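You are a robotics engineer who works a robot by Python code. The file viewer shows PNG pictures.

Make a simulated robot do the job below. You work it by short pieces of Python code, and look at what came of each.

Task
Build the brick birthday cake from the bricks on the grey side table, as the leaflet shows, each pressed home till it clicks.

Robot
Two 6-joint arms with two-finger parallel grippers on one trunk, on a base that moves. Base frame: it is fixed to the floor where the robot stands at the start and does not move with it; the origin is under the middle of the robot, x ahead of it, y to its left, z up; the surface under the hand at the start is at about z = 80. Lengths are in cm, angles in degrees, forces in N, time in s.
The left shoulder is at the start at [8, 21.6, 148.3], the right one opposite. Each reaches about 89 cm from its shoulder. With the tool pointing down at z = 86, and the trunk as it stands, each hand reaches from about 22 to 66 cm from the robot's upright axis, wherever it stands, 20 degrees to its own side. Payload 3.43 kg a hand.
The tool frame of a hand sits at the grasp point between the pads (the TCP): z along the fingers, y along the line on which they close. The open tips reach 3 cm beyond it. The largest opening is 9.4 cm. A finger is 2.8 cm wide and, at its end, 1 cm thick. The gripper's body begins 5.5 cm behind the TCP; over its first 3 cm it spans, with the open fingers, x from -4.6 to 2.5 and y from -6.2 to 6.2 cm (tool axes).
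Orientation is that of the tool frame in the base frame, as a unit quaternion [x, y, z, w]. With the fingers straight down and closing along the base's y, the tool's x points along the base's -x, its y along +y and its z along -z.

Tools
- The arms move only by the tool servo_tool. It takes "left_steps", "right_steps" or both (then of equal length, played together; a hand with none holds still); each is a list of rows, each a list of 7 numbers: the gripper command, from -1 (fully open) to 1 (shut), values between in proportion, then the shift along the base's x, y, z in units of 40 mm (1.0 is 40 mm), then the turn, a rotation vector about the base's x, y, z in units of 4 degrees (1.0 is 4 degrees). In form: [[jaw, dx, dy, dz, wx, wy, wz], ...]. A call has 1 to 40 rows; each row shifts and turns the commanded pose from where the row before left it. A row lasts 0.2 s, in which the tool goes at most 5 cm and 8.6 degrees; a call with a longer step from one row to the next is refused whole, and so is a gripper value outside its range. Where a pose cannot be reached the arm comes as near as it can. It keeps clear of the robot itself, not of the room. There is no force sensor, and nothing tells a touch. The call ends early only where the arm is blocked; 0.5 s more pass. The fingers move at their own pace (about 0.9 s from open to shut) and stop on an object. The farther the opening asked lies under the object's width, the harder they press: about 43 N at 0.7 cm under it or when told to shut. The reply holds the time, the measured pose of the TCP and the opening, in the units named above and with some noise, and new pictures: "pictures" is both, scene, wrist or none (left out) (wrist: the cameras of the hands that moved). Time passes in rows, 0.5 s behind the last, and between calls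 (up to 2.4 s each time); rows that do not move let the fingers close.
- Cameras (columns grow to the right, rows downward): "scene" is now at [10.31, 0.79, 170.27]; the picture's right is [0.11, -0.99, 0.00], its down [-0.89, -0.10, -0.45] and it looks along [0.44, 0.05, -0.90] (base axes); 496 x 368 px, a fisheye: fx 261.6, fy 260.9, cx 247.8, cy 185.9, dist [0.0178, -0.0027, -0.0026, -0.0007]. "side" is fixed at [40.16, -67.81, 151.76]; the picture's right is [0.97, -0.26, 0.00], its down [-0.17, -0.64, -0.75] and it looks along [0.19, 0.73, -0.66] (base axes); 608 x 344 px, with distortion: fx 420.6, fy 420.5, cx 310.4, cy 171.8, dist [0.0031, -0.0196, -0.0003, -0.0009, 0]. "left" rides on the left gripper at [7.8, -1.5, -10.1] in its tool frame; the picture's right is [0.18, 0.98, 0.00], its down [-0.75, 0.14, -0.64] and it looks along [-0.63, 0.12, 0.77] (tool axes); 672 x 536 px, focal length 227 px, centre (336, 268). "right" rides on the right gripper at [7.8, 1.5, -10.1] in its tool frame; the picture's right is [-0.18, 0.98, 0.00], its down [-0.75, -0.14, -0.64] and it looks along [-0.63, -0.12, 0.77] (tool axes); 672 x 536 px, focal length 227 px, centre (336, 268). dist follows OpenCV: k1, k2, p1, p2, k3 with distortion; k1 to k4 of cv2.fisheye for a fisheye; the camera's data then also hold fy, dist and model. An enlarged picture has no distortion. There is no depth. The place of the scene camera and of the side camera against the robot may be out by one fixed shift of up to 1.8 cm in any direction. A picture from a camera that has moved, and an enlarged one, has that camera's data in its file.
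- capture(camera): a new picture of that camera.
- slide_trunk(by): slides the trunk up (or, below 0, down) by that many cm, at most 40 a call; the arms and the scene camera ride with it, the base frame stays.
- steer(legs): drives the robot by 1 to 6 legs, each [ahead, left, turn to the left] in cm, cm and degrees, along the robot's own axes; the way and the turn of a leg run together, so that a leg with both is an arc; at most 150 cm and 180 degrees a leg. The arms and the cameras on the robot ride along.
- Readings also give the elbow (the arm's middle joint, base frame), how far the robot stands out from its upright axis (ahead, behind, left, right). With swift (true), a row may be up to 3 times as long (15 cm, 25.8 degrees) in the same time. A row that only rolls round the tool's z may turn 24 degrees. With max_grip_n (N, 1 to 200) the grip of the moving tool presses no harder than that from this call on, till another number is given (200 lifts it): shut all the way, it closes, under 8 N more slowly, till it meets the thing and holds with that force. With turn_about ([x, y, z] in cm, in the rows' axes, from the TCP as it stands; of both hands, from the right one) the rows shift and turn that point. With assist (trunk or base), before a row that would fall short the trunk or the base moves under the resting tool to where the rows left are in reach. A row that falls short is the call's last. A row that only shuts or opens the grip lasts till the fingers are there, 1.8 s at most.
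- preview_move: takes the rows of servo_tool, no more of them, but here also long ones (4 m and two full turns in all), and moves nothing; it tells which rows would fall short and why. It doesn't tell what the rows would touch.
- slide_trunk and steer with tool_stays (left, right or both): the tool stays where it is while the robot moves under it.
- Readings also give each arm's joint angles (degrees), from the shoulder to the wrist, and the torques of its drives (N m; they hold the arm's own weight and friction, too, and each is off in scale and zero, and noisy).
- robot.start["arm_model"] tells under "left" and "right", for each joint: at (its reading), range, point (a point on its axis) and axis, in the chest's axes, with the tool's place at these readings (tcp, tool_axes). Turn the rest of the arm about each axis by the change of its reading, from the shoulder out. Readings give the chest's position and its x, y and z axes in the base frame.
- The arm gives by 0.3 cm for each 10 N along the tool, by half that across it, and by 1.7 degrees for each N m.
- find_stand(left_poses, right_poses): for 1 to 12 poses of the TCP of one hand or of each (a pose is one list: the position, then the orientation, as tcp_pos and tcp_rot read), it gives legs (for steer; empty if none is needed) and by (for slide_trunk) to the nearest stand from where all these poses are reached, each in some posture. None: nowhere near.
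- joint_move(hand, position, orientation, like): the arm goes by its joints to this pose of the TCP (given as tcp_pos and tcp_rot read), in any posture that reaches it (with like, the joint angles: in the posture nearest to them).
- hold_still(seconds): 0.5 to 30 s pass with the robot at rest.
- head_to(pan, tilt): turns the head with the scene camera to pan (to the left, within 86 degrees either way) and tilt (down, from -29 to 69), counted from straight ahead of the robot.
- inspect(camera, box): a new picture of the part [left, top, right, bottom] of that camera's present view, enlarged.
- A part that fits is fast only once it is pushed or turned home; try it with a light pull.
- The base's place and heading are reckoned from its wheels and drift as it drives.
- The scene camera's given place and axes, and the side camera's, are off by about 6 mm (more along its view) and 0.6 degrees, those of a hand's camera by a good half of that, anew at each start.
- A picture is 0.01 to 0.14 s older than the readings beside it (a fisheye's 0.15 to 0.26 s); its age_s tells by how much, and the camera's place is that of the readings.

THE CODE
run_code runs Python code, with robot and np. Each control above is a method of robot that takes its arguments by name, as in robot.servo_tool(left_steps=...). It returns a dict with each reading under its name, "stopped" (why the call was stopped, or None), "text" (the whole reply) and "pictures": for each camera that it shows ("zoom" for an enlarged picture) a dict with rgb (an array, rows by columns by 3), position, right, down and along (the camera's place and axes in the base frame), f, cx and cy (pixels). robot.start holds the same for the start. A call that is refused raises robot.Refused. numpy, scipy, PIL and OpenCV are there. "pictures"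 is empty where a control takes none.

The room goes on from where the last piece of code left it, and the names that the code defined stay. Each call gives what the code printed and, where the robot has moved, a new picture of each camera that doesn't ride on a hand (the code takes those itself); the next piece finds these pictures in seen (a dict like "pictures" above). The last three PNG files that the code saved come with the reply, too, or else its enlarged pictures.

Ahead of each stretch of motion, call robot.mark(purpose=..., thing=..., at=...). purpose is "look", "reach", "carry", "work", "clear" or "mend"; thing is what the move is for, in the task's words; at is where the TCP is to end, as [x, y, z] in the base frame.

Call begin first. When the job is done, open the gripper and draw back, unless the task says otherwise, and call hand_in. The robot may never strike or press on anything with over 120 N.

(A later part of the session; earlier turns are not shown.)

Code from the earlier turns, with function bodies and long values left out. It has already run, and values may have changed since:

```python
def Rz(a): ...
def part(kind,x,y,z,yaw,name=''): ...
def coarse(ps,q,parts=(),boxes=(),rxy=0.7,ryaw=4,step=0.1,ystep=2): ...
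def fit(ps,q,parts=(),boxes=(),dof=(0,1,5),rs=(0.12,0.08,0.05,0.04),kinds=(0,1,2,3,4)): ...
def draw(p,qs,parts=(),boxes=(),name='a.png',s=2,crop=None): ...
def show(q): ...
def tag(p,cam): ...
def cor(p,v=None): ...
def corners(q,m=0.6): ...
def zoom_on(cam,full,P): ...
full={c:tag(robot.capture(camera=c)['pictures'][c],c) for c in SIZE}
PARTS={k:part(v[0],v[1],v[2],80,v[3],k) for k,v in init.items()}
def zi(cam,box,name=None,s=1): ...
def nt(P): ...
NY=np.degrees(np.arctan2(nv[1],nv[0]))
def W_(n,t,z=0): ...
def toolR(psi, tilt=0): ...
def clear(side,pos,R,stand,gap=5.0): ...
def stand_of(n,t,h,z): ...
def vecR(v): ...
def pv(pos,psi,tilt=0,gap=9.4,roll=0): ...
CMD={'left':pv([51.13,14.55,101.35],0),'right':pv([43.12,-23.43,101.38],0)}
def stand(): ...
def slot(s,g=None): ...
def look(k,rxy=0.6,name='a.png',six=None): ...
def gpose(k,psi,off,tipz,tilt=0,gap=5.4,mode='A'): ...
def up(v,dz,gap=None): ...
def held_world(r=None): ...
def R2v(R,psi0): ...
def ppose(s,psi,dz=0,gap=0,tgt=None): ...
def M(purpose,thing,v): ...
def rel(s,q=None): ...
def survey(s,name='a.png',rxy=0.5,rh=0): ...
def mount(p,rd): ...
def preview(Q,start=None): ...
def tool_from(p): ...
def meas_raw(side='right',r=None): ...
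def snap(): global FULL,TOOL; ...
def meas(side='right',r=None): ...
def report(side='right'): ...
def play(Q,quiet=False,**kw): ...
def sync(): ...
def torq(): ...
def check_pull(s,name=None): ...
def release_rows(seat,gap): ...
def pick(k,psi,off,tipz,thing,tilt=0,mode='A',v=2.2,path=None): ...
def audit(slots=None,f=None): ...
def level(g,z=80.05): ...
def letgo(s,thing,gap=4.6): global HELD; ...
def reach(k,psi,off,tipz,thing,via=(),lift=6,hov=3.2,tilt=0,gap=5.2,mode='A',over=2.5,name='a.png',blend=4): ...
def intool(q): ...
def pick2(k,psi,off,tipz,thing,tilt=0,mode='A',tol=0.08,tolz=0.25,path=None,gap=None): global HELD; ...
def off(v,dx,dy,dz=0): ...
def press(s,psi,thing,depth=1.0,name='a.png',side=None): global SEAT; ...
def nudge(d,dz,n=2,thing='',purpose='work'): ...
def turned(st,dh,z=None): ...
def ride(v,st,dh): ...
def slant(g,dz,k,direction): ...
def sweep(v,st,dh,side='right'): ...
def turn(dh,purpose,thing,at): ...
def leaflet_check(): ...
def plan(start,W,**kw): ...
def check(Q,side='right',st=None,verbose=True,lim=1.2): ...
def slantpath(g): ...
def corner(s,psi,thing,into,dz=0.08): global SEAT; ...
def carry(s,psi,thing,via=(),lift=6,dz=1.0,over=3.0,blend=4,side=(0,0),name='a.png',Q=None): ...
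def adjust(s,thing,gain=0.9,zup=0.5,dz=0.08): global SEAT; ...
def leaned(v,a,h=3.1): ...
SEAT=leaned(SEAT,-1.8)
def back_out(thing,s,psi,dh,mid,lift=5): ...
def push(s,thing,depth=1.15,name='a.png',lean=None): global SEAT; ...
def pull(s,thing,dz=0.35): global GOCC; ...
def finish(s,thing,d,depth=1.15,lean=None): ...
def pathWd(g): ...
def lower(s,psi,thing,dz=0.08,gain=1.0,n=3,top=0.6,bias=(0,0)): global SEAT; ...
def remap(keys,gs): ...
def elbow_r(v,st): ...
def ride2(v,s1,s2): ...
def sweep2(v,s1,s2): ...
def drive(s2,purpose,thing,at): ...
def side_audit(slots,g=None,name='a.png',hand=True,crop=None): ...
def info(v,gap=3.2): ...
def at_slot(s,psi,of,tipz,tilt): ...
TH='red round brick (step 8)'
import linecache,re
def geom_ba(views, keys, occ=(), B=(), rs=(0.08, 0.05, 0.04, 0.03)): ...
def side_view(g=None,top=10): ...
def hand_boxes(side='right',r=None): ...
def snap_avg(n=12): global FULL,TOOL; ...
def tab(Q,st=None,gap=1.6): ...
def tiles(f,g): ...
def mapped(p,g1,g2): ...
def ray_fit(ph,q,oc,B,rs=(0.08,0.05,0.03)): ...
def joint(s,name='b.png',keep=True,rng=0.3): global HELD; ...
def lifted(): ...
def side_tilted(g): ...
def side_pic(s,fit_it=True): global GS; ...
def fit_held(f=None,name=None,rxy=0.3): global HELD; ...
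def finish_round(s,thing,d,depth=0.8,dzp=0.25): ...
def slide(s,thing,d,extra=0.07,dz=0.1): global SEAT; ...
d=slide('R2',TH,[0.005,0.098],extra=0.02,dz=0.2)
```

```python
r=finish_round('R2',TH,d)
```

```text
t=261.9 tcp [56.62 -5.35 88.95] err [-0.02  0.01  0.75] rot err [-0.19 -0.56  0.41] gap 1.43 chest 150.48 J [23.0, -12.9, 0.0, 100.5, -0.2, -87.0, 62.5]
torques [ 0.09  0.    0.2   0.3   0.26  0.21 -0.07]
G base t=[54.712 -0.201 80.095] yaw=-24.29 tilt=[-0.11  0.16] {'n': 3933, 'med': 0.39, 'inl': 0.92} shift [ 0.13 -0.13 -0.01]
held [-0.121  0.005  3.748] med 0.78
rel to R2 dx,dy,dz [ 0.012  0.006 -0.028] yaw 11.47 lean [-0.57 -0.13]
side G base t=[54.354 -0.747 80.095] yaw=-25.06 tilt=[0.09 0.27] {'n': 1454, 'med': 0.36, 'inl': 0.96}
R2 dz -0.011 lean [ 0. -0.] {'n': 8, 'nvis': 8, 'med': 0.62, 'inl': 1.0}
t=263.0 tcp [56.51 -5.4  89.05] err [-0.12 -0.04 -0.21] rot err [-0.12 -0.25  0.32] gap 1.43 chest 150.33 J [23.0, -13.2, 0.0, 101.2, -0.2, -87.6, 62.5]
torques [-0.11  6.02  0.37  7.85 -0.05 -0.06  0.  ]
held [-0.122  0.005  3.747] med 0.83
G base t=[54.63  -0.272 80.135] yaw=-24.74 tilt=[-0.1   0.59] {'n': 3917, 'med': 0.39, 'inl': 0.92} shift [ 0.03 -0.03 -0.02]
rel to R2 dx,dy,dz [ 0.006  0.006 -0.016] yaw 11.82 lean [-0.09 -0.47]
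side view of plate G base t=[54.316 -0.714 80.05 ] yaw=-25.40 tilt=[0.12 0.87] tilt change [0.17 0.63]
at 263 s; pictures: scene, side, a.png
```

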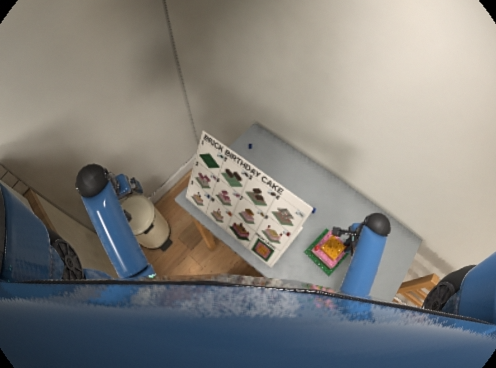

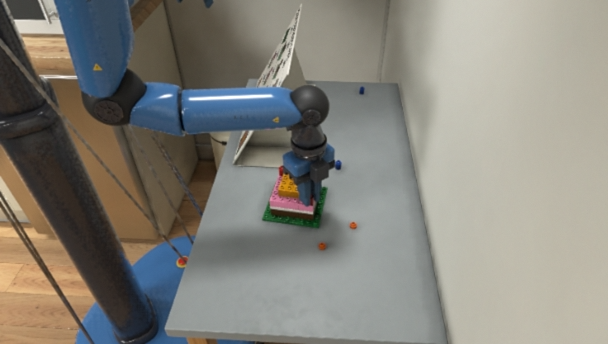

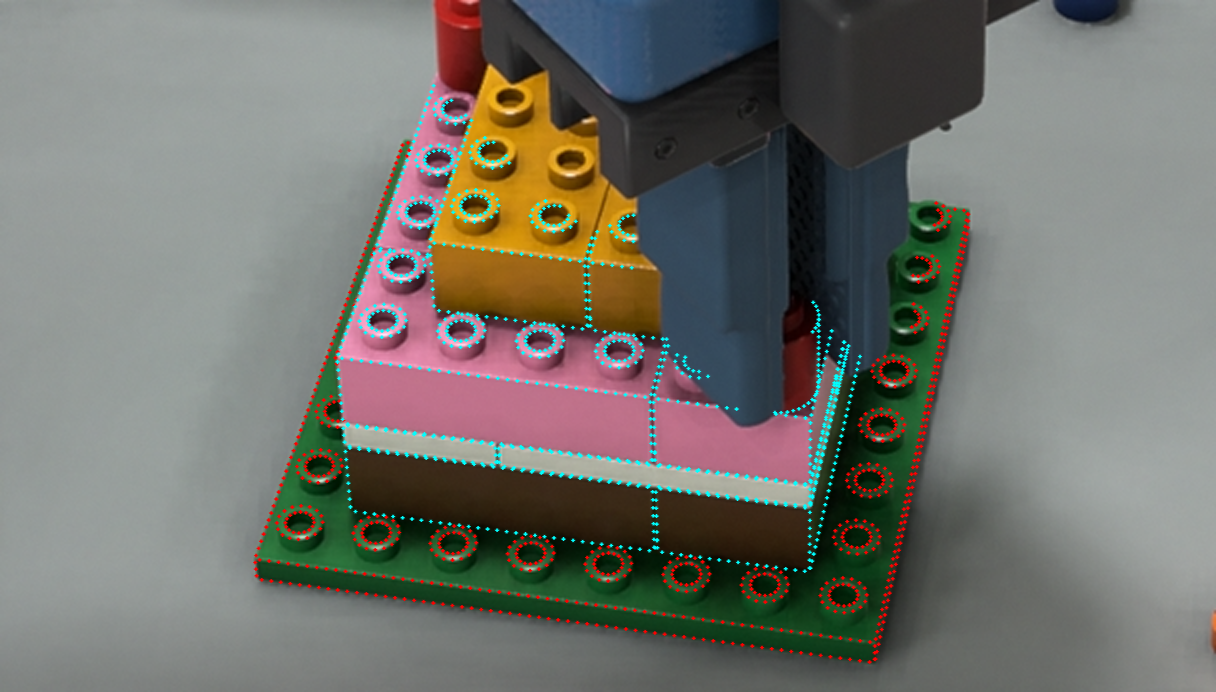

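```python
PARTS['G']=level(dict(PARTS['G'],t=np.r_[PARTS['G']['t'][:2],80.05])); print(show(PARTS['G']))
fs_=tag(robot.capture(camera='scene')['pictures']['scene'],'scene')
for k in ['La','Lb','Da','Db']:
    q0=PARTS[k]; ps2=[]
    for cam,f in(('scene',fs_),('side',full['side'])):
        p=zoom_on(cam,f,corners(q0,1.5))
        if p is None: continue
        p=cor(p); q=coarse([p],q0,rxy=1.2,step=0.1); q,inf=fit([p],q,rs=(0.2,0.12,0.08)); print(k,cam,q['t'],inf,'shift',(q['t']-q0['t']).round(2))
        if k=='Lb': draw(p,[q],name='a.png' if cam=='scene' else 'b.png',s=1)
st=stand()
def at_slot(s,psi,of,tipz,tilt,dz=0):
    T=slot(s); R=toolR(psi,tilt); tip=T['t']+Rz(psi)@np.array([of,0,0])+[0,0,tipz+dz]; return pv(tip-3*R[:,2],psi,tilt,0)
def nfo(v,st,gap=3.2):
    k=clear('right',v[:3],vecR(v),st,gap)
    if k is None: return None
    return ' '.join('%s %.1f'%(a,k[a]) for a in ('arm','hand','wall','j4','roll'))+' elbow %.1f'%elbow_r(v,st)
for psi in(-50,-30,-15,0,20,45,65): print('La',psi,nfo(gpose('La',psi,0,0.8,0,3.6),st),'|',nfo(up(gpose('La',psi,0,0.8,0,3.6),6),st))
for s in('L1','L2'):
  for psi in(-69,-55,-24,20,45,66): print(s,psi,nfo(at_slot(s,psi,0,0.8,0),st),'|',nfo(at_slot(s,psi,0,0.8,0,4),st))
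```

```text
G base t=[54.712 -0.201 80.05 ] yaw=-24.29 tilt=[ 0. -0.]
La scene [67.593  9.752 80.05 ] {'n': 89, 'nvis': 118, 'med': 0.17, 'inl': 0.93} shift [-0.05  0.01  0.  ]
La side [67.668  9.043 80.05 ] {'n': 107, 'nvis': 110, 'med': 0.48, 'inl': 0.86} shift [ 0.03 -0.7   0.  ]
Lb scene [85.64  42.982 80.05 ] {'n': 116, 'nvis': 118, 'med': 0.31, 'inl': 0.96} shift [-0.02  0.06  0.  ]
Lb side [86.139 41.967 80.05 ] {'n': 109, 'nvis': 109, 'med': 0.58, 'inl': 0.95} shift [ 0.48 -0.96  0.  ]
Da scene [64.013 -9.939 80.05 ] {'n': 86, 'nvis': 102, 'med': 0.79, 'inl': 0.73} shift [-1.08 -0.08  0.  ]
Da side [ 64.879 -10.568  80.05 ] {'n': 95, 'nvis': 97, 'med': 0.41, 'inl': 0.97} shift [-0.22 -0.71  0.  ]
Db scene [ 57.158 -12.387  80.05 ] {'n': 7, 'nvis': 102, 'med': 0.37, 'inl': 1.0} shift [0.2  1.34 0.  ]
Db side [ 56.688 -14.322  80.05 ] {'n': 95, 'nvis': 98, 'med': 0.48, 'inl': 0.92} shift [-0.27 -0.6   0.  ]
La -50 arm 2.2 hand 3.3 wall 14.5 j4 66.4 roll -67.6 elbow 28.0 | arm 3.5 hand 4.1 wall 14.5 j4 81.0 roll -67.6 elbow 27.0
La -30 arm 2.2 hand 2.9 wall 14.8 j4 66.4 roll -47.6 elbow 28.0 | arm 3.5 hand 3.0 wall 14.8 j4 81.0 roll -47.6 elbow 27.0
La -15 arm 2.2 hand 3.3 wall 15.2 j4 66.4 roll -32.6 elbow 28.0 | arm 3.5 hand 2.8 wall 15.2 j4 81.0 roll -32.6 elbow 27.0
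La 0 arm 2.2 hand 5.4 wall 14.7 j4 66.4 roll -17.6 elbow 28.0 | arm 3.5 hand 2.4 wall 14.7 j4 81.0 roll -17.6 elbow 27.0
La 20 arm 2.2 hand 6.4 wall 14.5 j4 66.4 roll 2.4 elbow 28.0 | arm 3.5 hand 3.7 wall 14.5 j4 81.0 roll 2.4 elbow 27.0
La 45 arm 2.2 hand 7.1 wall 14.4 j4 66.4 roll 27.4 elbow 28.0 | arm 3.5 hand 6.4 wall 14.4 j4 81.0 roll 27.4 elbow 27.0
La 65 arm 2.2 hand 6.8 wall 15.0 j4 66.4 roll 47.4 elbow 28.0 | arm 3.5 hand 7.0 wall 15.0 j4 81.0 roll 47.4 elbow 27.0
L1 -69 arm 6.8 hand 0.6 wall 22.5 j4 104.6 roll -77.5 elbow 21.2 | arm 6.8 hand 0.1 wall 22.5 j4 112.0 roll -77.5 elbow 21.2
L1 -55 arm 6.8 hand 0.6 wall 22.6 j4 104.6 roll -63.5 elbow 21.2 | arm 6.8 hand 1.1 wall 22.6 j4 112.0 roll -63.5 elbow 21.2
L1 -24 arm 6.8 hand 4.9 wall 23.2 j4 104.6 roll -32.5 elbow 21.2 | arm 6.8 hand 4.9 wall 23.2 j4 112.0 roll -32.5 elbow 21.2
L1 20 arm 6.8 hand 5.2 wall 22.6 j4 104.6 roll 11.5 elbow 21.2 | arm 6.8 hand 5.3 wall 22.6 j4 112.0 roll 11.5 elbow 21.2
L1 45 arm 6.8 hand 4.9 wall 22.5 j4 104.6 roll 36.5 elbow 21.2 | arm 6.8 hand 4.9 wall 22.5 j4 112.0 roll 36.5 elbow 21.2
L1 66 arm 6.8 hand 5.5 wall 23.2 j4 104.6 roll 57.5 elbow 21.2 | arm 6.8 hand 4.9 wall 23.2 j4 112.0 roll 57.5 elbow 21.2
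L2 -69 arm 10.8 hand 3.9 wall 24.6 j4 109.3 roll -69.7 elbow 19.3 | arm 10.8 hand 4.0 wall 24.6 j4 116.7 roll -69.7 elbow 19.2
L2 -55 arm 10.8 hand 5.2 wall 24.7 j4 109.3 roll -55.7 elbow 19.3 | arm 10.8 hand 5.8 wall 24.7 j4 116.7 roll -55.7 elbow 19.2
L2 -24 arm 10.8 hand 9.4 wall 25.3 j4 109.3 roll -24.7 elbow 19.3 | arm 10.8 hand 9.4 wall 25.3 j4 116.7 roll -24.7 elbow 19.2
L2 20 arm 10.8 hand 8.8 wall 24.7 j4 109.3 roll 19.3 elbow 19.3 | arm 10.8 hand 8.8 wall 24.7 j4 116.7 roll 19.3 elbow 19.2
L2 45 arm 10.8 hand 9.2 wall 24.6 j4 109.3 roll 44.3 elbow 19.3 | arm 10.8 hand 8.8 wall 24.6 j4 116.7 roll 44.3 elbow 19.2
L2 66 arm 10.8 hand 9.4 wall 25.3 j4 109.3 roll 65.3 elbow 19.3 | arm 10.8 hand 9.4 wall 25.3 j4 116.7 roll 65.3 elbow 19.2
at 263 s; pictures: a.png, b.png
```

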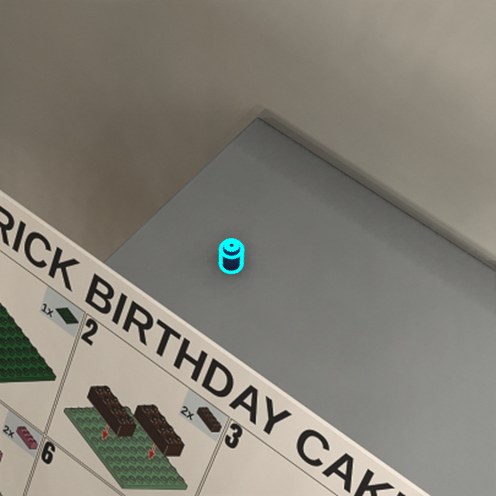

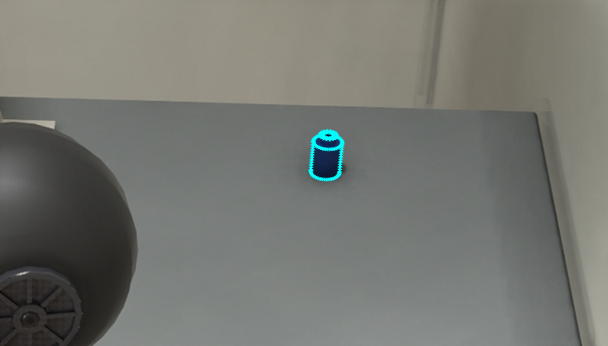

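```python
PARTS['La']=dict(PARTS['La'],t=np.array([67.62,9.72,80.05])); PARTS['Lb']=dict(PARTS['Lb'],t=np.array([85.66,42.95,80.05]))
g=gpose('La',-58,0,0.8,0,3.6); h=up(g,3.0); c=up(SEAT,-0.02,3.0)
Q=plan(c,[up(c,3.6),pv(W_(61,21,91.6),-65,0,3.6),up(h,2.5),h],blend=[2.0,4,2.5]); tab(Q); check(Q); print(nfo(g,stand()))
letgo('R2',TH,gap=3.0)
TH='blue round brick (step 9)'
M('reach',TH,g); play(Q); q,inf=look('La',name='a.png')
side_audit(['R1','R2'],name='b.png',hand=False)
```

```text
[[ 55.5  12.5   4.   -4.    6.4 -69.   13.8   6.8  20.1  20.2]
 [ 56.2  13.6   4.6  -2.8   8.6 -68.5  13.    5.6  19.4  20.7]
 [ 58.1  16.5   6.1   0.2   8.3 -67.1  11.4   4.6  17.6  22.3]
 [ 59.8  19.4   7.5   3.3   8.  -65.7  10.4   3.9  15.8  23.9]
 [ 60.9  22.6   8.2   6.6   7.4 -63.7   8.3   4.3  14.8  25.1]
 [ 61.1  25.9   8.1   9.9   6.6 -61.3   6.    4.7  14.6  25.9]
 [ 61.2  29.2   7.9  13.2   5.7 -58.8   3.9   5.   14.6  26.8]
 [ 61.2  30.3   7.8  14.3   3.9 -58.    2.8   5.3  14.5  27.2]
 [ 61.2  30.3   7.8  14.3   3.  -58.    2.6   5.   14.5  27.3]]
17 rows {'arm': 2.6, 'hand': 3.9, 'wall': 14.5, 'j4': 74.3, 'j1max': 23.0, 'j4max': 106.0, 'j6max': 94.0, 'rollmax': 76.0}
arm 2.2 hand 4.0 wall 14.5 j4 66.5 roll -75.6 elbow 28.0
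t=266.0 tcp [67.65  9.76 86.85] err [ 0.03  0.04 -0.  ] rot err [0.09 0.21 0.32] gap 3.63 chest 150.55 J [-0.9, 8.3, 0.0, 74.0, 0.0, -82.5, 75.3]
La cyl t=[67.869  9.762 80.05 ] yaw=0.76 tilt=[0. 0.] {'n': 114, 'nvis': 117, 'med': 0.38, 'inl': 0.75} shift [0.25 0.04 0.  ]
side G base t=[54.342 -0.729 80.05 ] yaw=-25.32 tilt=[-0.03  0.27] {'n': 2486, 'med': 0.46, 'inl': 0.93}
R1 dz 0.011 lean [0. 0.] {'n': 18, 'nvis': 18, 'med': 0.37, 'inl': 0.78}
R2 dz -0.03 lean [0. 0.] {'n': 64, 'nvis': 65, 'med': 0.24, 'inl': 0.95}
at 266 s; pictures: scene, side, a.png, b.png
```

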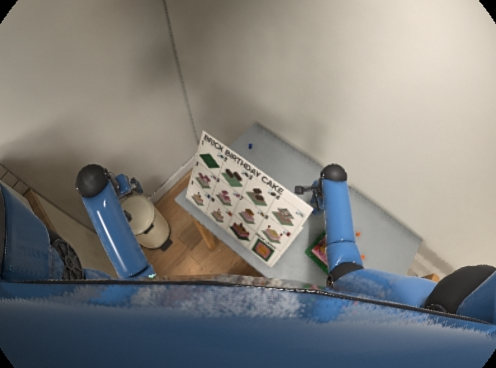

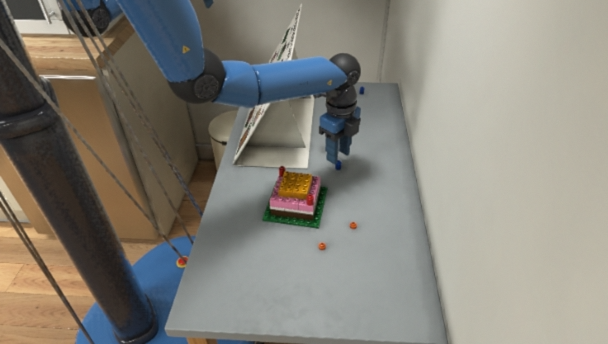

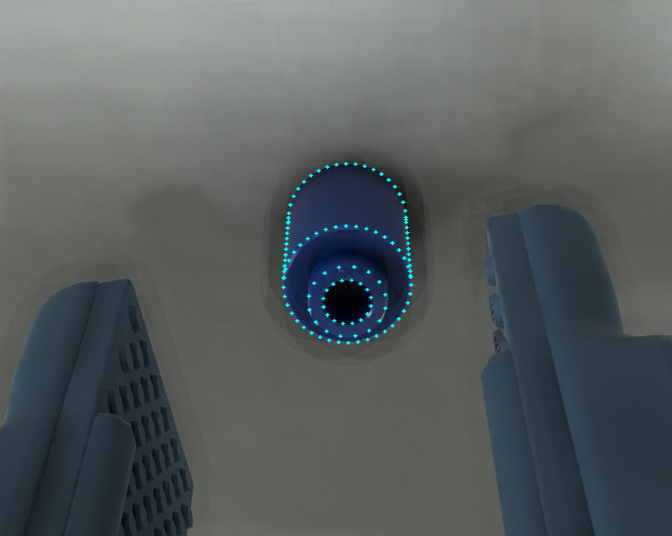

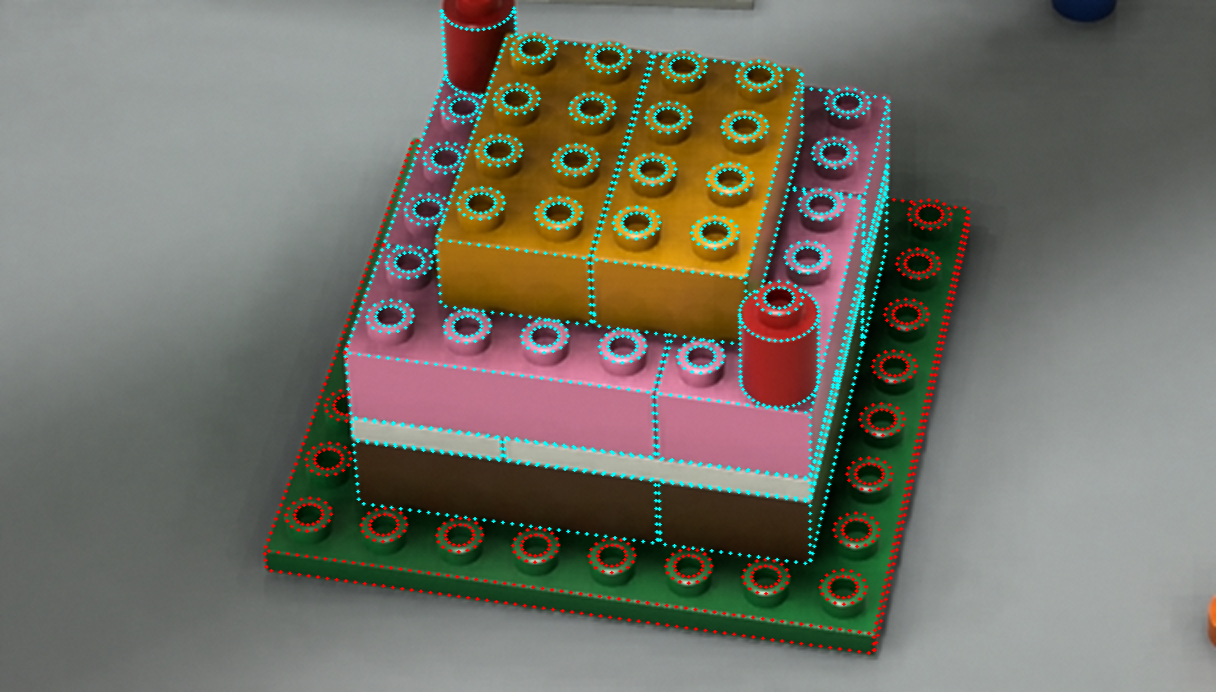

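```python
GS=side_tilted(part('base',54.34,-0.71,80.05,-25.32,'G')); PARTS['G']=part('base',54.65,-0.2,80.05,-24.6,'G')
_FREEZE=False
q,p_=pick2('La',-58,0,0.8,TH,tol=0.25)
_FREEZE=True
q2,inf=fit([p_],q,[],hand_boxes(),dof=(0,1,2),rs=(0.06,0.04,0.03)); tp,tR=meas(); print('free fit',tR.T@(q2['t']-tp),q2['t'],inf)
c=CMD['right'].copy(); h=ppose('L2',-62,0.9)
Q=plan(c,[slant(c,6,0.5,-108),pv(W_(58,19,93.6),-61,0,0),up(h,1.8),h],blend=[4,4,1.6]); tab(Q); check(Q); print(preview(Q))
```

```text
7 rows {'arm': 2.3, 'hand': 4.2, 'wall': 14.3, 'j4': 65.6, 'j1max': 1.0, 'j4max': 72.0, 'j6max': 81.0, 'rollmax': 76.0}
t=267.1 tcp [67.81  9.76 83.8 ] err [-0.06 -0.01 -0.05] rot err [-0.15 -0.14 -0.12] gap 3.63 chest 150.55 J [-0.9, 10.2, 0.0, 65.8, -0.3, -75.8, 75.9]
La cyl t=[67.833  9.707 80.05 ] yaw=0.76 tilt=[0. 0.] {'n': 113, 'nvis': 117, 'med': 0.5, 'inl': 0.75} shift [-0.04 -0.05  0.  ]
left to go (tool axes) [-0.054 -0.006 -0.054]
t=267.8 tcp [67.83  9.77 83.79] err [-0.04  0.   -0.06] rot err [-0.16 -0.13 -0.12] gap 1.42 chest 150.55 J [-0.9, 10.3, 0.0, 65.7, -0.3, -75.8, 75.9]
held [-0.075 -0.024  3.754] med 0.54
free fit [-0.056 -0.017  3.724] [67.852  9.699 80.063] {'n': 56, 'nvis': 58, 'med': 0.64, 'inl': 0.8}
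[[ 61.5  29.9   8.   14.    1.  -58.    2.7   4.6  14.3  27.7]
 [ 61.5  28.7   8.1  12.8   3.4 -58.    3.7   5.4  14.3  27. ]
 [ 61.1  26.7   7.9  10.8   5.8 -58.4   5.3   4.7  14.7  26. ]
 [ 60.1  24.2   7.3   8.2   7.5 -59.1   7.1   3.2  15.6  24.9]
 [ 59.   21.5   6.5   5.4   8.7 -60.1   8.4   1.8  16.8  23.7]
 [ 57.2  19.    5.    2.7   9.5 -60.9   8.9   1.8  18.5  22.4]
 [ 54.8  17.    2.8   0.5   9.8 -61.4   9.4   2.   20.9  21. ]
 [ 52.1  15.4   0.4  -1.5   9.7 -61.8  10.2   3.6  23.6  19.7]
 [ 50.9  14.6  -0.8  -2.4   8.7 -62.   10.8   4.4  24.8  19.2]
 [ 50.9  14.6  -0.8  -2.4   7.9 -62.   10.8   4.4  24.8  19.3]]
19 rows {'arm': 2.7, 'hand': 1.6, 'wall': 14.3, 'j4': 69.1, 'j1max': 16.0, 'j4max': 112.0, 'j6max': 96.0, 'rollmax': 75.0}
every row is in reach
at 268 s; pictures: scene, side, a.png
```

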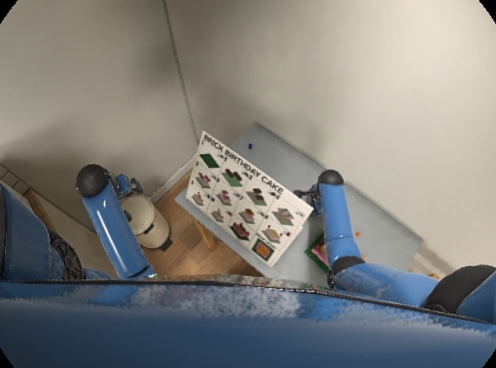

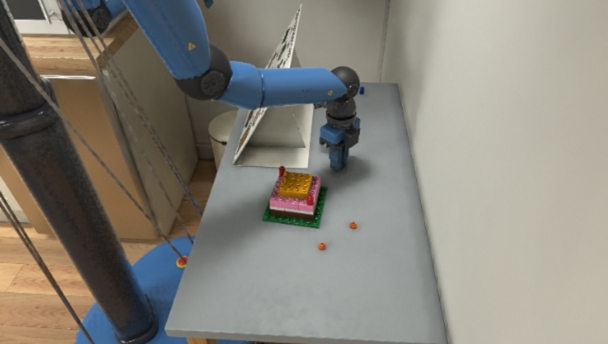

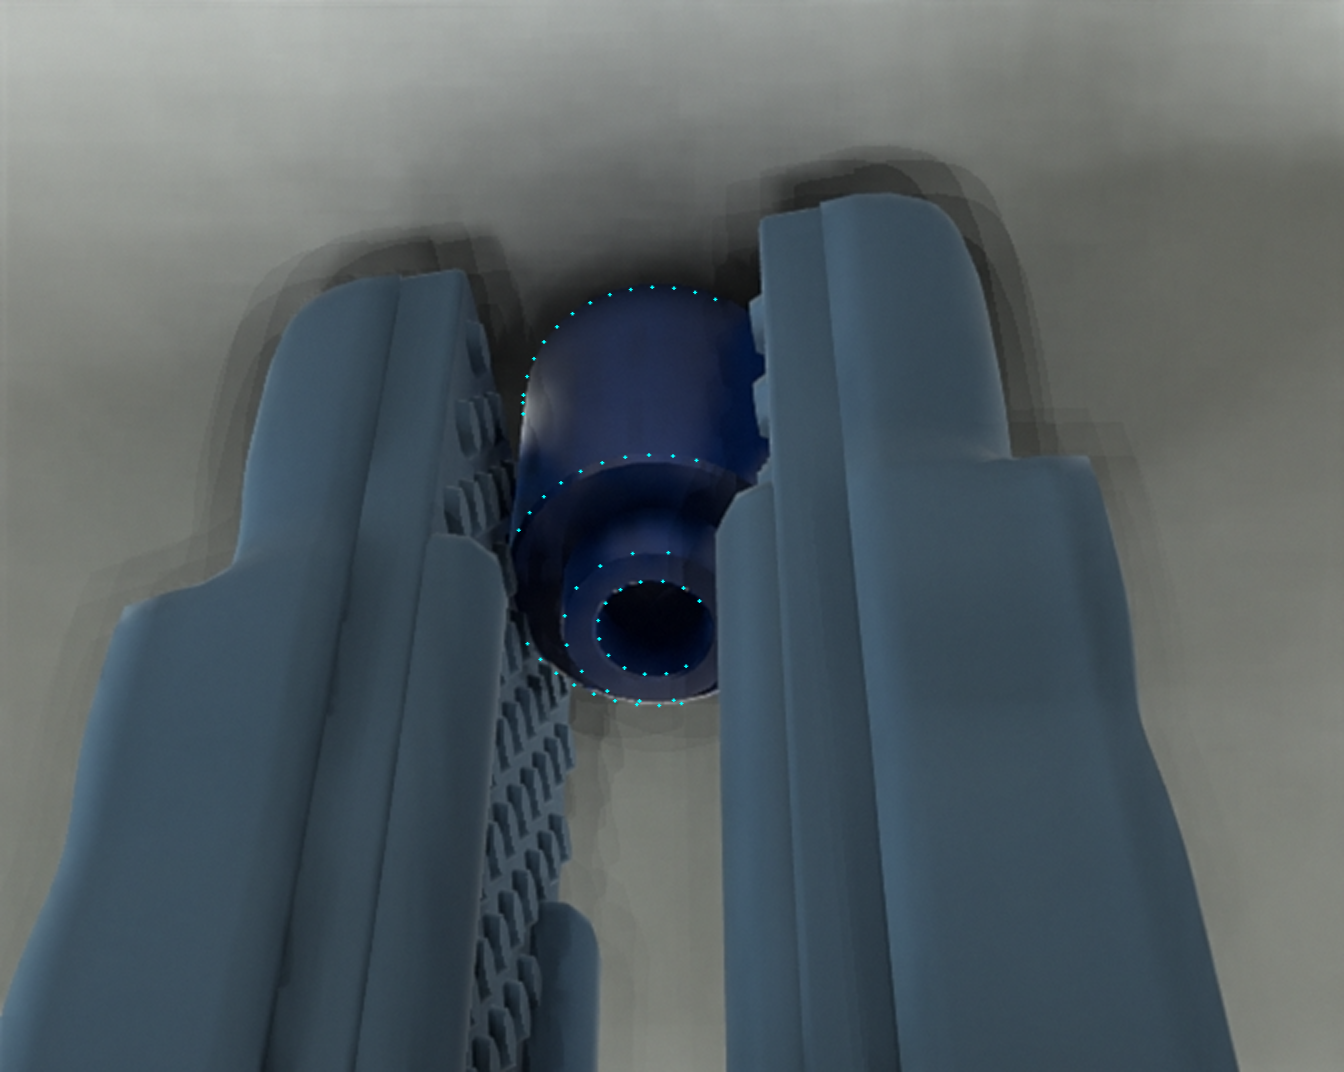

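```python
Q=plan(c,[slant(c,6,0.6,-108),pv(W_(59,16.5,93.4),-61,0,0),up(h,1.8),h],blend=[4,4,1.6]); tab(Q)
d=carry('L2',-62,TH,Q=Q); d=joint('L2')
```

```text
[[ 61.5  29.8   8.   13.9   1.  -58.    2.7   4.6  14.3  27.7]
 [ 61.5  28.4   8.2  12.5   3.4 -58.    3.9   5.5  14.3  26.9]
 [ 61.2  26.1   8.2  10.2   5.8 -58.3   5.8   4.9  14.5  26. ]
 [ 60.6  23.2   7.9   7.3   7.3 -59.    7.8   3.7  15.2  25. ]
 [ 59.9  20.2   7.5   4.2   8.3 -59.9   9.9   3.3  15.9  24. ]
 [ 58.4  17.4   6.4   1.2   9.2 -60.8  11.    3.9  17.3  22.6]
 [ 55.7  15.7   3.8  -0.7   9.6 -61.4  10.9   3.4  20.   20.9]
 [ 52.5  15.    0.7  -1.9   9.7 -61.8  10.6   4.1  23.2  19.6]
 [ 50.9  14.6  -0.8  -2.4   8.8 -62.   10.8   4.5  24.8  19.2]
 [ 50.9  14.6  -0.8  -2.4   7.9 -62.   10.8   4.4  24.8  19.3]]
19 rows {'arm': 2.7, 'hand': 3.2, 'wall': 14.3, 'j4': 69.2, 'j1max': 17.0, 'j4max': 112.0, 'j6max': 96.0, 'rollmax': 75.0}
t=270.3 tcp [52.83 -2.14 91.64] err [-0.08 -0.17 -0.1 ] rot err [-0.02 -0.25  0.07] gap 1.42 chest 150.55 J [16.0, -19.8, 0.0, 111.0, -0.1, -90.9, 62.7]
held [-0.07  -0.025  3.756] med 0.94
G base t=[54.704 -0.294 80.116] yaw=-24.66 tilt=[-0.05  0.15] {'n': 4135, 'med': 0.38, 'inl': 0.93} shift [ 0.05 -0.09  0.07]
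rel to L2 dx,dy,dz [-0.057 -0.138  0.729] yaw 21.5 lean [-0.12 -0.2 ]
side G base t=[54.345 -0.721 80.05 ] yaw=-25.31 tilt=[-0.05  0.24] {'n': 3687, 'med': 0.44, 'inl': 0.93}
joint: side pts 39 lambda -0.17 peak/median 1.46 hand med 0.6 shift [-0.056  0.078  0.141]
rel to L2 dx,dy,dz [-0.112 -0.06   0.87 ] yaw 21.5 lean [-0.12 -0.2 ]
held [0.017 0.005 3.613]
at 270 s; pictures: scene, side, a.png, b.png, c.png
```

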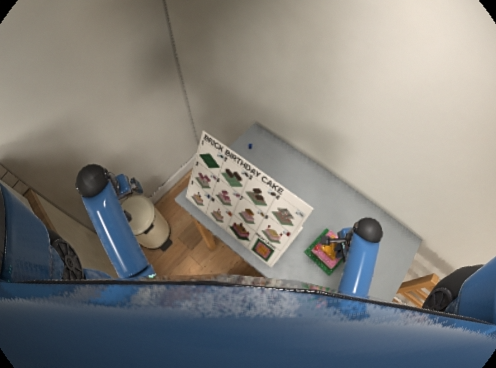

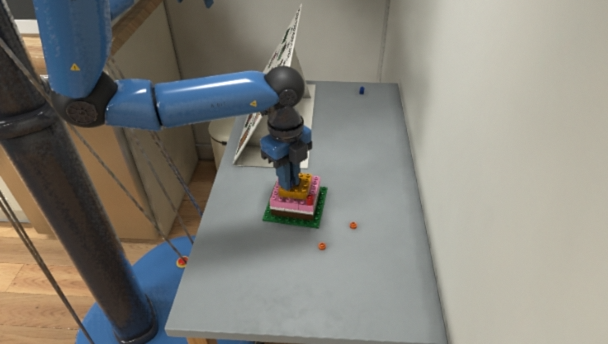

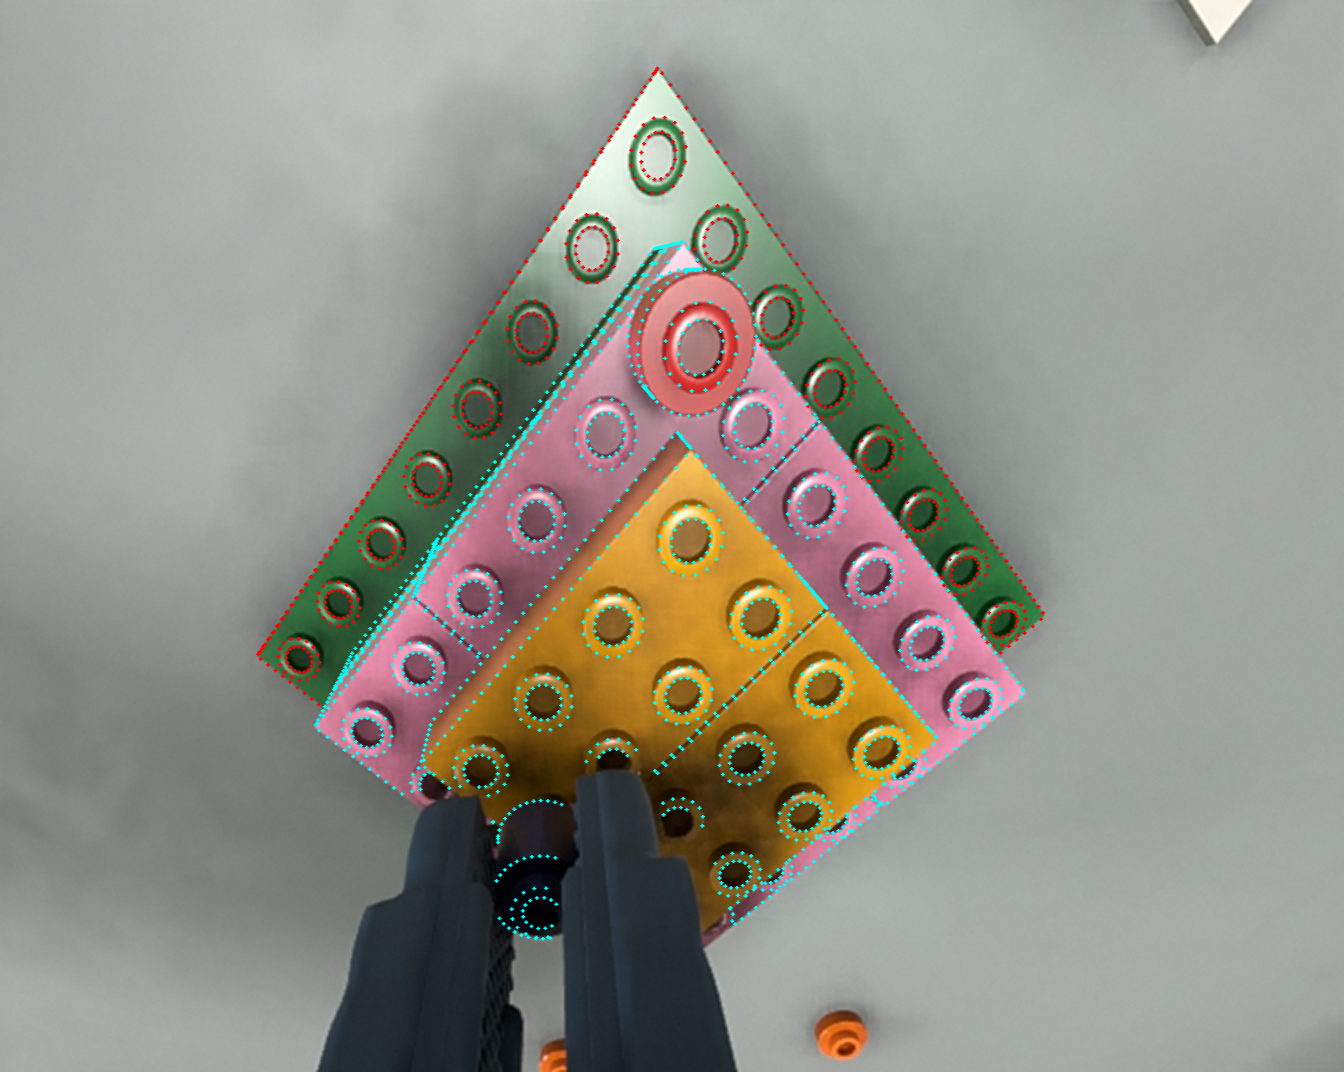

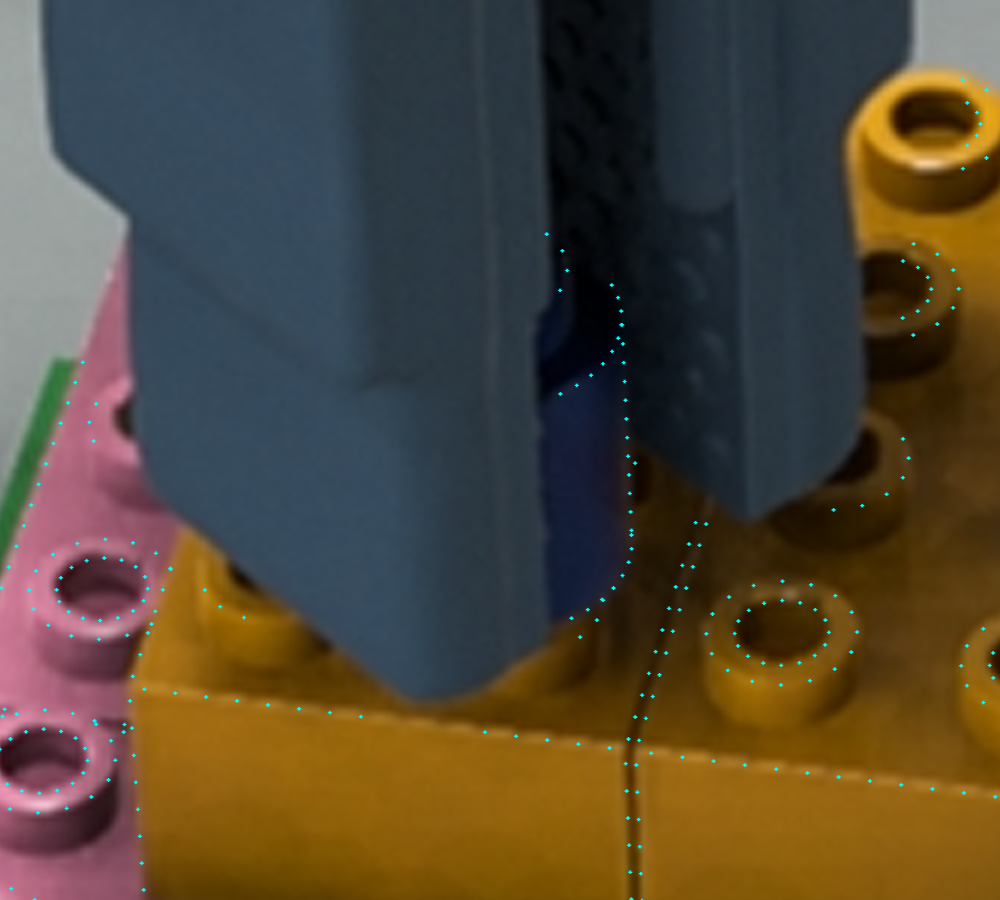

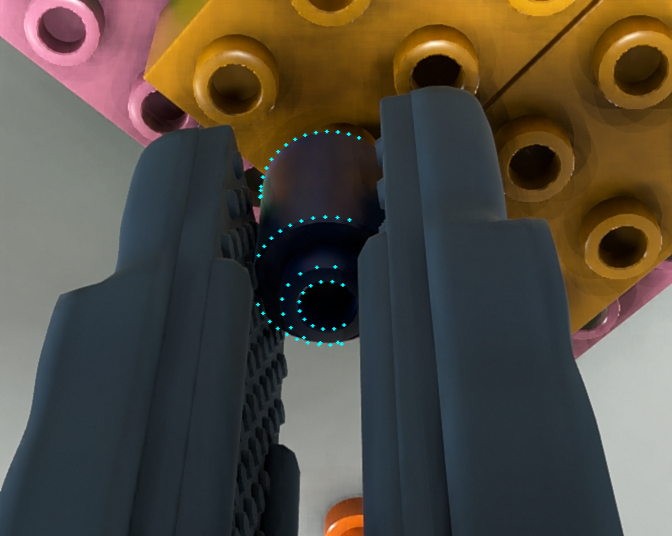

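```python
d=lower('L2',-62,TH,dz=0.16,top=0.66)
zi('side',[255,160,335,205],'a.png',1)
```

```text
t=271.5 tcp [53.01 -2.08 91.2 ] err [0.04 0.05 0.27] rot err [ 0.13 -0.21 -0.45] gap 1.42 chest 150.52 J [15.9, -19.2, 0.0, 109.7, -0.1, -90.2, 63.3]
torques [ 0.25  1.91  0.02  4.36  0.14  0.24 -0.02]
held [0.016 0.005 3.612] med 0.54
G base t=[54.68  -0.23  80.115] yaw=-24.66 tilt=[-0.05  0.07] {'n': 4022, 'med': 0.39, 'inl': 0.92} shift [-0.02  0.06 -0.  ]
rel to L2 dx,dy,dz [0.07  0.04  0.434] yaw 20.96 lean [-0.17 -0.13]
at 272 s; pictures: scene, side, a.png
```

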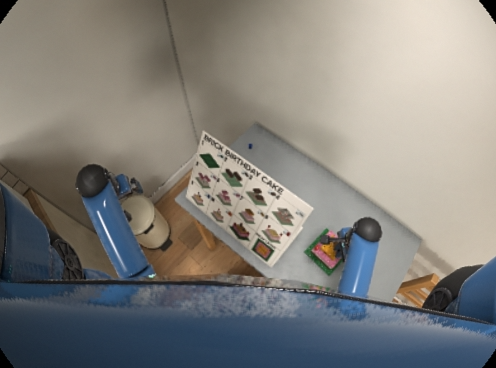

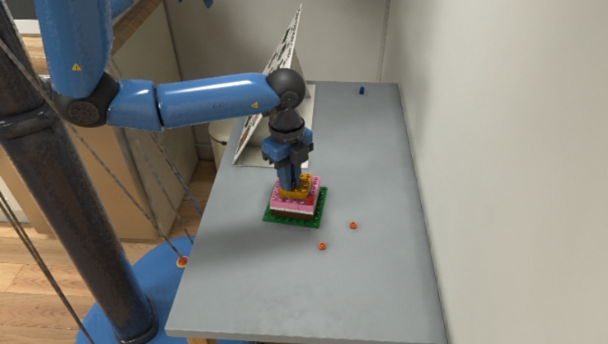

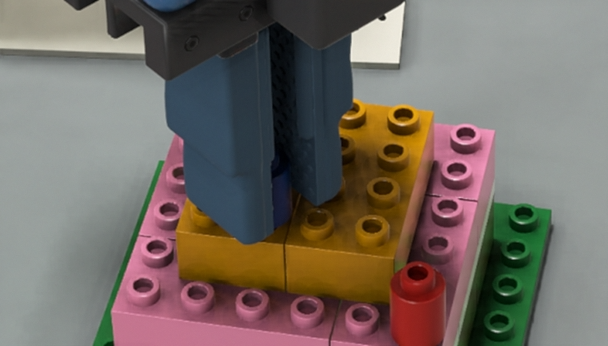

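```python
d=slide('L2',TH,d,extra=0.11,dz=0.22)
def press_round(s,thing,d,depth=0.8,dzp=0.25):
    if d[2]<0.37 and np.hypot(d[0],d[1])<0.07:
        d=push(s,thing,depth,lean=0)
        if abs(d[2])<0.1: r=pull(s,thing,dz=dzp); lifted(); return r
    print('NOT IN'); zi('side',[255,150,335,195],'a.png',1)
r=press_round('L2',TH,d)
```

```text
t=272.3 tcp [52.9  -2.05 91.17] err [0.12 0.09 0.18] rot err [ 0.03 -0.54 -0.46] gap 1.42 chest 150.47 J [16.0, -19.5, 0.0, 110.0, -0.1, -89.9, 63.2]
torques [-0.65 -1.02  0.28  4.33  0.4  -0.42 -0.02]
held [0.015 0.005 3.612] med 0.59
G base t=[54.599 -0.226 80.076] yaw=-24.65 tilt=[-0.1   0.18] {'n': 4021, 'med': 0.38, 'inl': 0.93} shift [-0.08  0.   -0.04]
rel to L2 dx,dy,dz [0.066 0.037 0.438] yaw 20.95 lean [-0.41 -0.26]
NOT IN
at 272 s; pictures: scene, side, a.png
```

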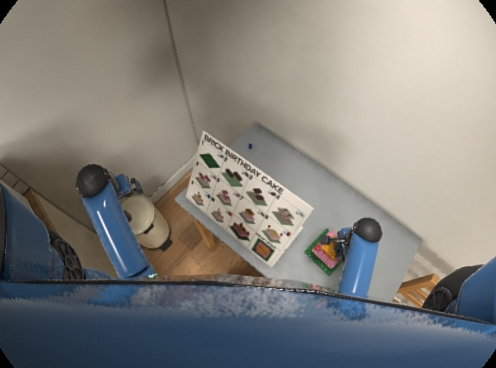

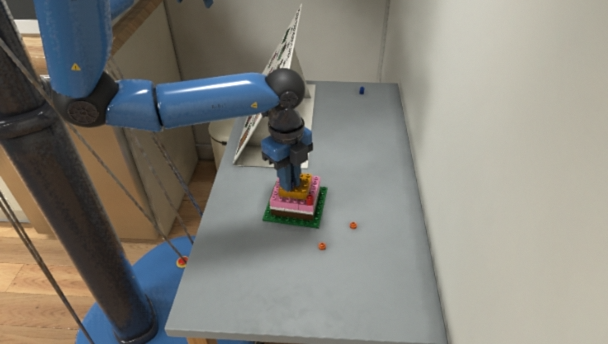

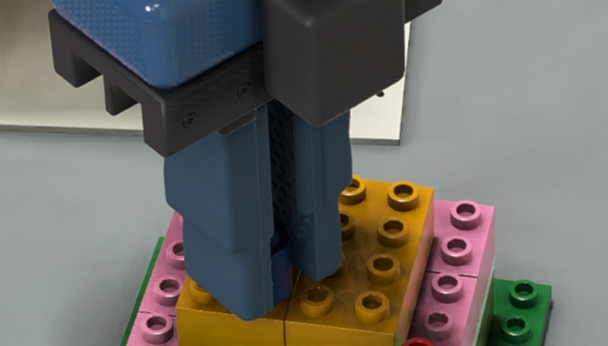

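```python
M('work',TH,SEAT); play(plan(CMD['right'],[up(SEAT,0.35)],n=3)); print(torq()); d=survey('L2',rxy=0.25,rh=0.1,name=None)
r=press_round('L2',TH,d)
```

```text
t=273.1 tcp [52.78 -2.09 91.05] err [ 0.    0.05 -0.07] rot err [ 0.13 -0.2  -0.36] gap 1.42 chest 150.47 J [16.0, -19.7, 0.0, 109.9, -0.1, -90.0, 63.2]
[-0.38  3.23  0.29  6.51  0.15 -0.05  0.  ]
held [0.015 0.004 3.612] med 0.6
G base t=[54.531 -0.255 80.087] yaw=-24.67 tilt=[-0.04  0.15] {'n': 4031, 'med': 0.38, 'inl': 0.92} shift [-0.07 -0.03  0.01]
rel to L2 dx,dy,dz [-0.006  0.006  0.308] yaw 21.07 lean [-0.15 -0.21]
t=274.2 tcp [52.61 -2.08 90.75] err [-0.17  0.07  0.77] rot err [-0.02 -0.3  -0.39] gap 1.42 chest 150.4 J [15.9, -19.4, 0.0, 108.9, -0.2, -89.2, 63.3]
torques [-0.4  -0.89  0.24  1.84  0.35  0.59  0.01]
G base t=[54.337 -0.254 80.093] yaw=-24.71 tilt=[0.01 0.09] {'n': 4106, 'med': 0.38, 'inl': 0.92} shift [-0.19  0.    0.01]
held [0.012 0.002 3.61 ] med 0.44
rel to L2 dx,dy,dz [ 0.008  0.021 -0.003] yaw 21.08 lean [-0.36 -0.08]
side G base t=[54.209 -0.826 80.093] yaw=-25.49 tilt=[-0.07  0.5 ] {'n': 2014, 'med': 0.4, 'inl': 0.9}
L2 dz 0.013 lean [ 0. -0.] {'n': 8, 'nvis': 8, 'med': 0.33, 'inl': 1.0}
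t=275.3 tcp [52.55 -2.16 90.9 ] err [-0.23 -0.02 -0.12] rot err [ 0.14 -0.05 -0.41] gap 1.42 chest 150.44 J [16.1, -19.7, 0.0, 109.6, -0.1, -89.7, 63.1]
torques [-0.06  4.04  0.44  7.73  0.03 -0.1   0.  ]
held [0.01  0.009 3.609] med 0.63
G base t=[54.209 -0.413 80.194] yaw=-24.75 tilt=[0.5  0.78] {'n': 3967, 'med': 0.38, 'inl': 0.92} shift [-0.07 -0.1  -0.05]
rel to L2 dx,dy,dz [0.005 0.019 0.018] yaw 21.1 lean [-0.22 -0.96]
side view of plate G base t=[54.101 -0.795 80.05 ] yaw=-25.55 tilt=[0.36 1.2 ] tilt change [0.41 0.96]
at 275 s; pictures: scene, side, a.png
```

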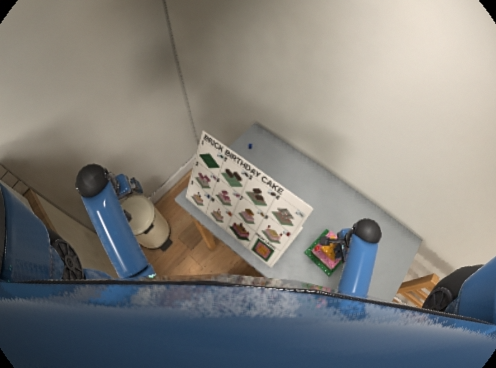

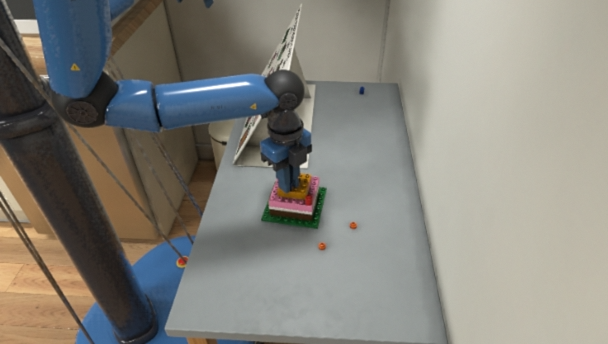

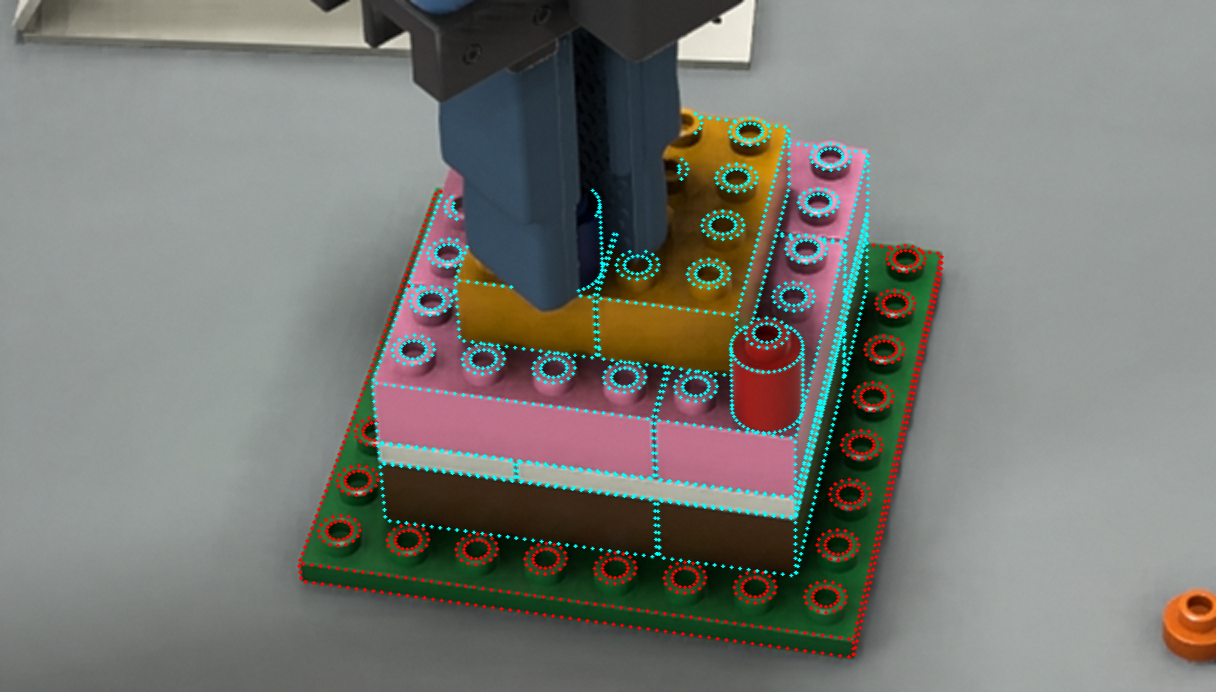

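```python
PARTS['G']=level(dict(PARTS['G'],t=np.r_[PARTS['G']['t'][:2],80.05]))
st=stand(); print(st,nt(np.array([st[0],st[1],0])),st[2]-NY)
res_=[]
for t in(20,25,30,35,40):
  for hh in(55,62,68,74,80):
    for z in(150.5,):
      s2=stand_of(10,t,hh,z); best=None
      for tilt in(0,6,12,18):
        for psi in(0,15,30,45,60):
          g=gpose('Lb',psi,0,0.8,tilt,3.6); k=clear('right',g[:3],vecR(g),s2,3.6)
          if k is None or k['j4']<22: continue
          m=min(k['arm'],k['hand'],k['wall'])
          if best is None or m-0.04*tilt>best[0]: best=(m-0.04*tilt,round(k['arm'],1),round(k['hand'],1),round(k['wall'],1),round(k['j4']),psi,tilt)
      print(t,hh,z,None if best is None else best[1:])
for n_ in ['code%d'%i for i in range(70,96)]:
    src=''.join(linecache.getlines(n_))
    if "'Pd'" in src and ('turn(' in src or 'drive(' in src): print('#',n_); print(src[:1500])
```

```text
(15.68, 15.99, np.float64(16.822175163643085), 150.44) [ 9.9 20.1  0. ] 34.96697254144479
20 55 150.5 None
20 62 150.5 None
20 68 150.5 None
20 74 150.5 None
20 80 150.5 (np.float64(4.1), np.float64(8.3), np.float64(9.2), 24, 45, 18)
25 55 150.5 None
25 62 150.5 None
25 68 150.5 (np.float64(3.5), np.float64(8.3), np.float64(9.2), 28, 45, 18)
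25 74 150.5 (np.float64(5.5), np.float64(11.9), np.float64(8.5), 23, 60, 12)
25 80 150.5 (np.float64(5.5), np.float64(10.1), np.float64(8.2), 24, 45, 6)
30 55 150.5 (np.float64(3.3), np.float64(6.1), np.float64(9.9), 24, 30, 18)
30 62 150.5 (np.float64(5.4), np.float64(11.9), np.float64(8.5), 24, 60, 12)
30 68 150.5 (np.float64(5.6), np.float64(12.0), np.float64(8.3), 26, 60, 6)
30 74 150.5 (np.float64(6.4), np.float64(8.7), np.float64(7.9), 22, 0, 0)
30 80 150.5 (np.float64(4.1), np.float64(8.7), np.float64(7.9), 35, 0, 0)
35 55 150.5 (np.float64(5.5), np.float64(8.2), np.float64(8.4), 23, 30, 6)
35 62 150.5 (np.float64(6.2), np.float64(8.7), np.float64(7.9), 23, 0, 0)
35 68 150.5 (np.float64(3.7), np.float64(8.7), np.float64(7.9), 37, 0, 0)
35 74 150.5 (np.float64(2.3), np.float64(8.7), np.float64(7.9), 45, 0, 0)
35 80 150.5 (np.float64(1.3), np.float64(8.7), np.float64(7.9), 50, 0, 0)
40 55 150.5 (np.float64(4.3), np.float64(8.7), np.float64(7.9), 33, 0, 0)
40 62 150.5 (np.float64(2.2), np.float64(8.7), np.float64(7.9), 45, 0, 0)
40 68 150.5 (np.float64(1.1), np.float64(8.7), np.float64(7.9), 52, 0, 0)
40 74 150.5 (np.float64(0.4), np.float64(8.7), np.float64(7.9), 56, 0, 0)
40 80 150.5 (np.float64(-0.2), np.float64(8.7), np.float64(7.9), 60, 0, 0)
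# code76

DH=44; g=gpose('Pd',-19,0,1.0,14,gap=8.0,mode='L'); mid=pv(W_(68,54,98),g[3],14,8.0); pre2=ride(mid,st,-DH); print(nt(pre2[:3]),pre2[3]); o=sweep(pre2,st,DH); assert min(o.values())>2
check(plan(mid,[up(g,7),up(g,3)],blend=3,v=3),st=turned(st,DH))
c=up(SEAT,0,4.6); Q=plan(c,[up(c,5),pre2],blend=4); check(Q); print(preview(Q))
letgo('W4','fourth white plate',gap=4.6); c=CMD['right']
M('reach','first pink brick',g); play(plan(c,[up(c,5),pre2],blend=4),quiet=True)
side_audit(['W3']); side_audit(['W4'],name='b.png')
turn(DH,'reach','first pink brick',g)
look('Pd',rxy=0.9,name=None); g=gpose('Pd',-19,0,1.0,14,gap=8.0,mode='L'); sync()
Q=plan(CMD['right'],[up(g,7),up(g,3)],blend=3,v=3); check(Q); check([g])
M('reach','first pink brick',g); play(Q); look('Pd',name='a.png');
at 275 s; pictures: none, as the robot has not moved
```

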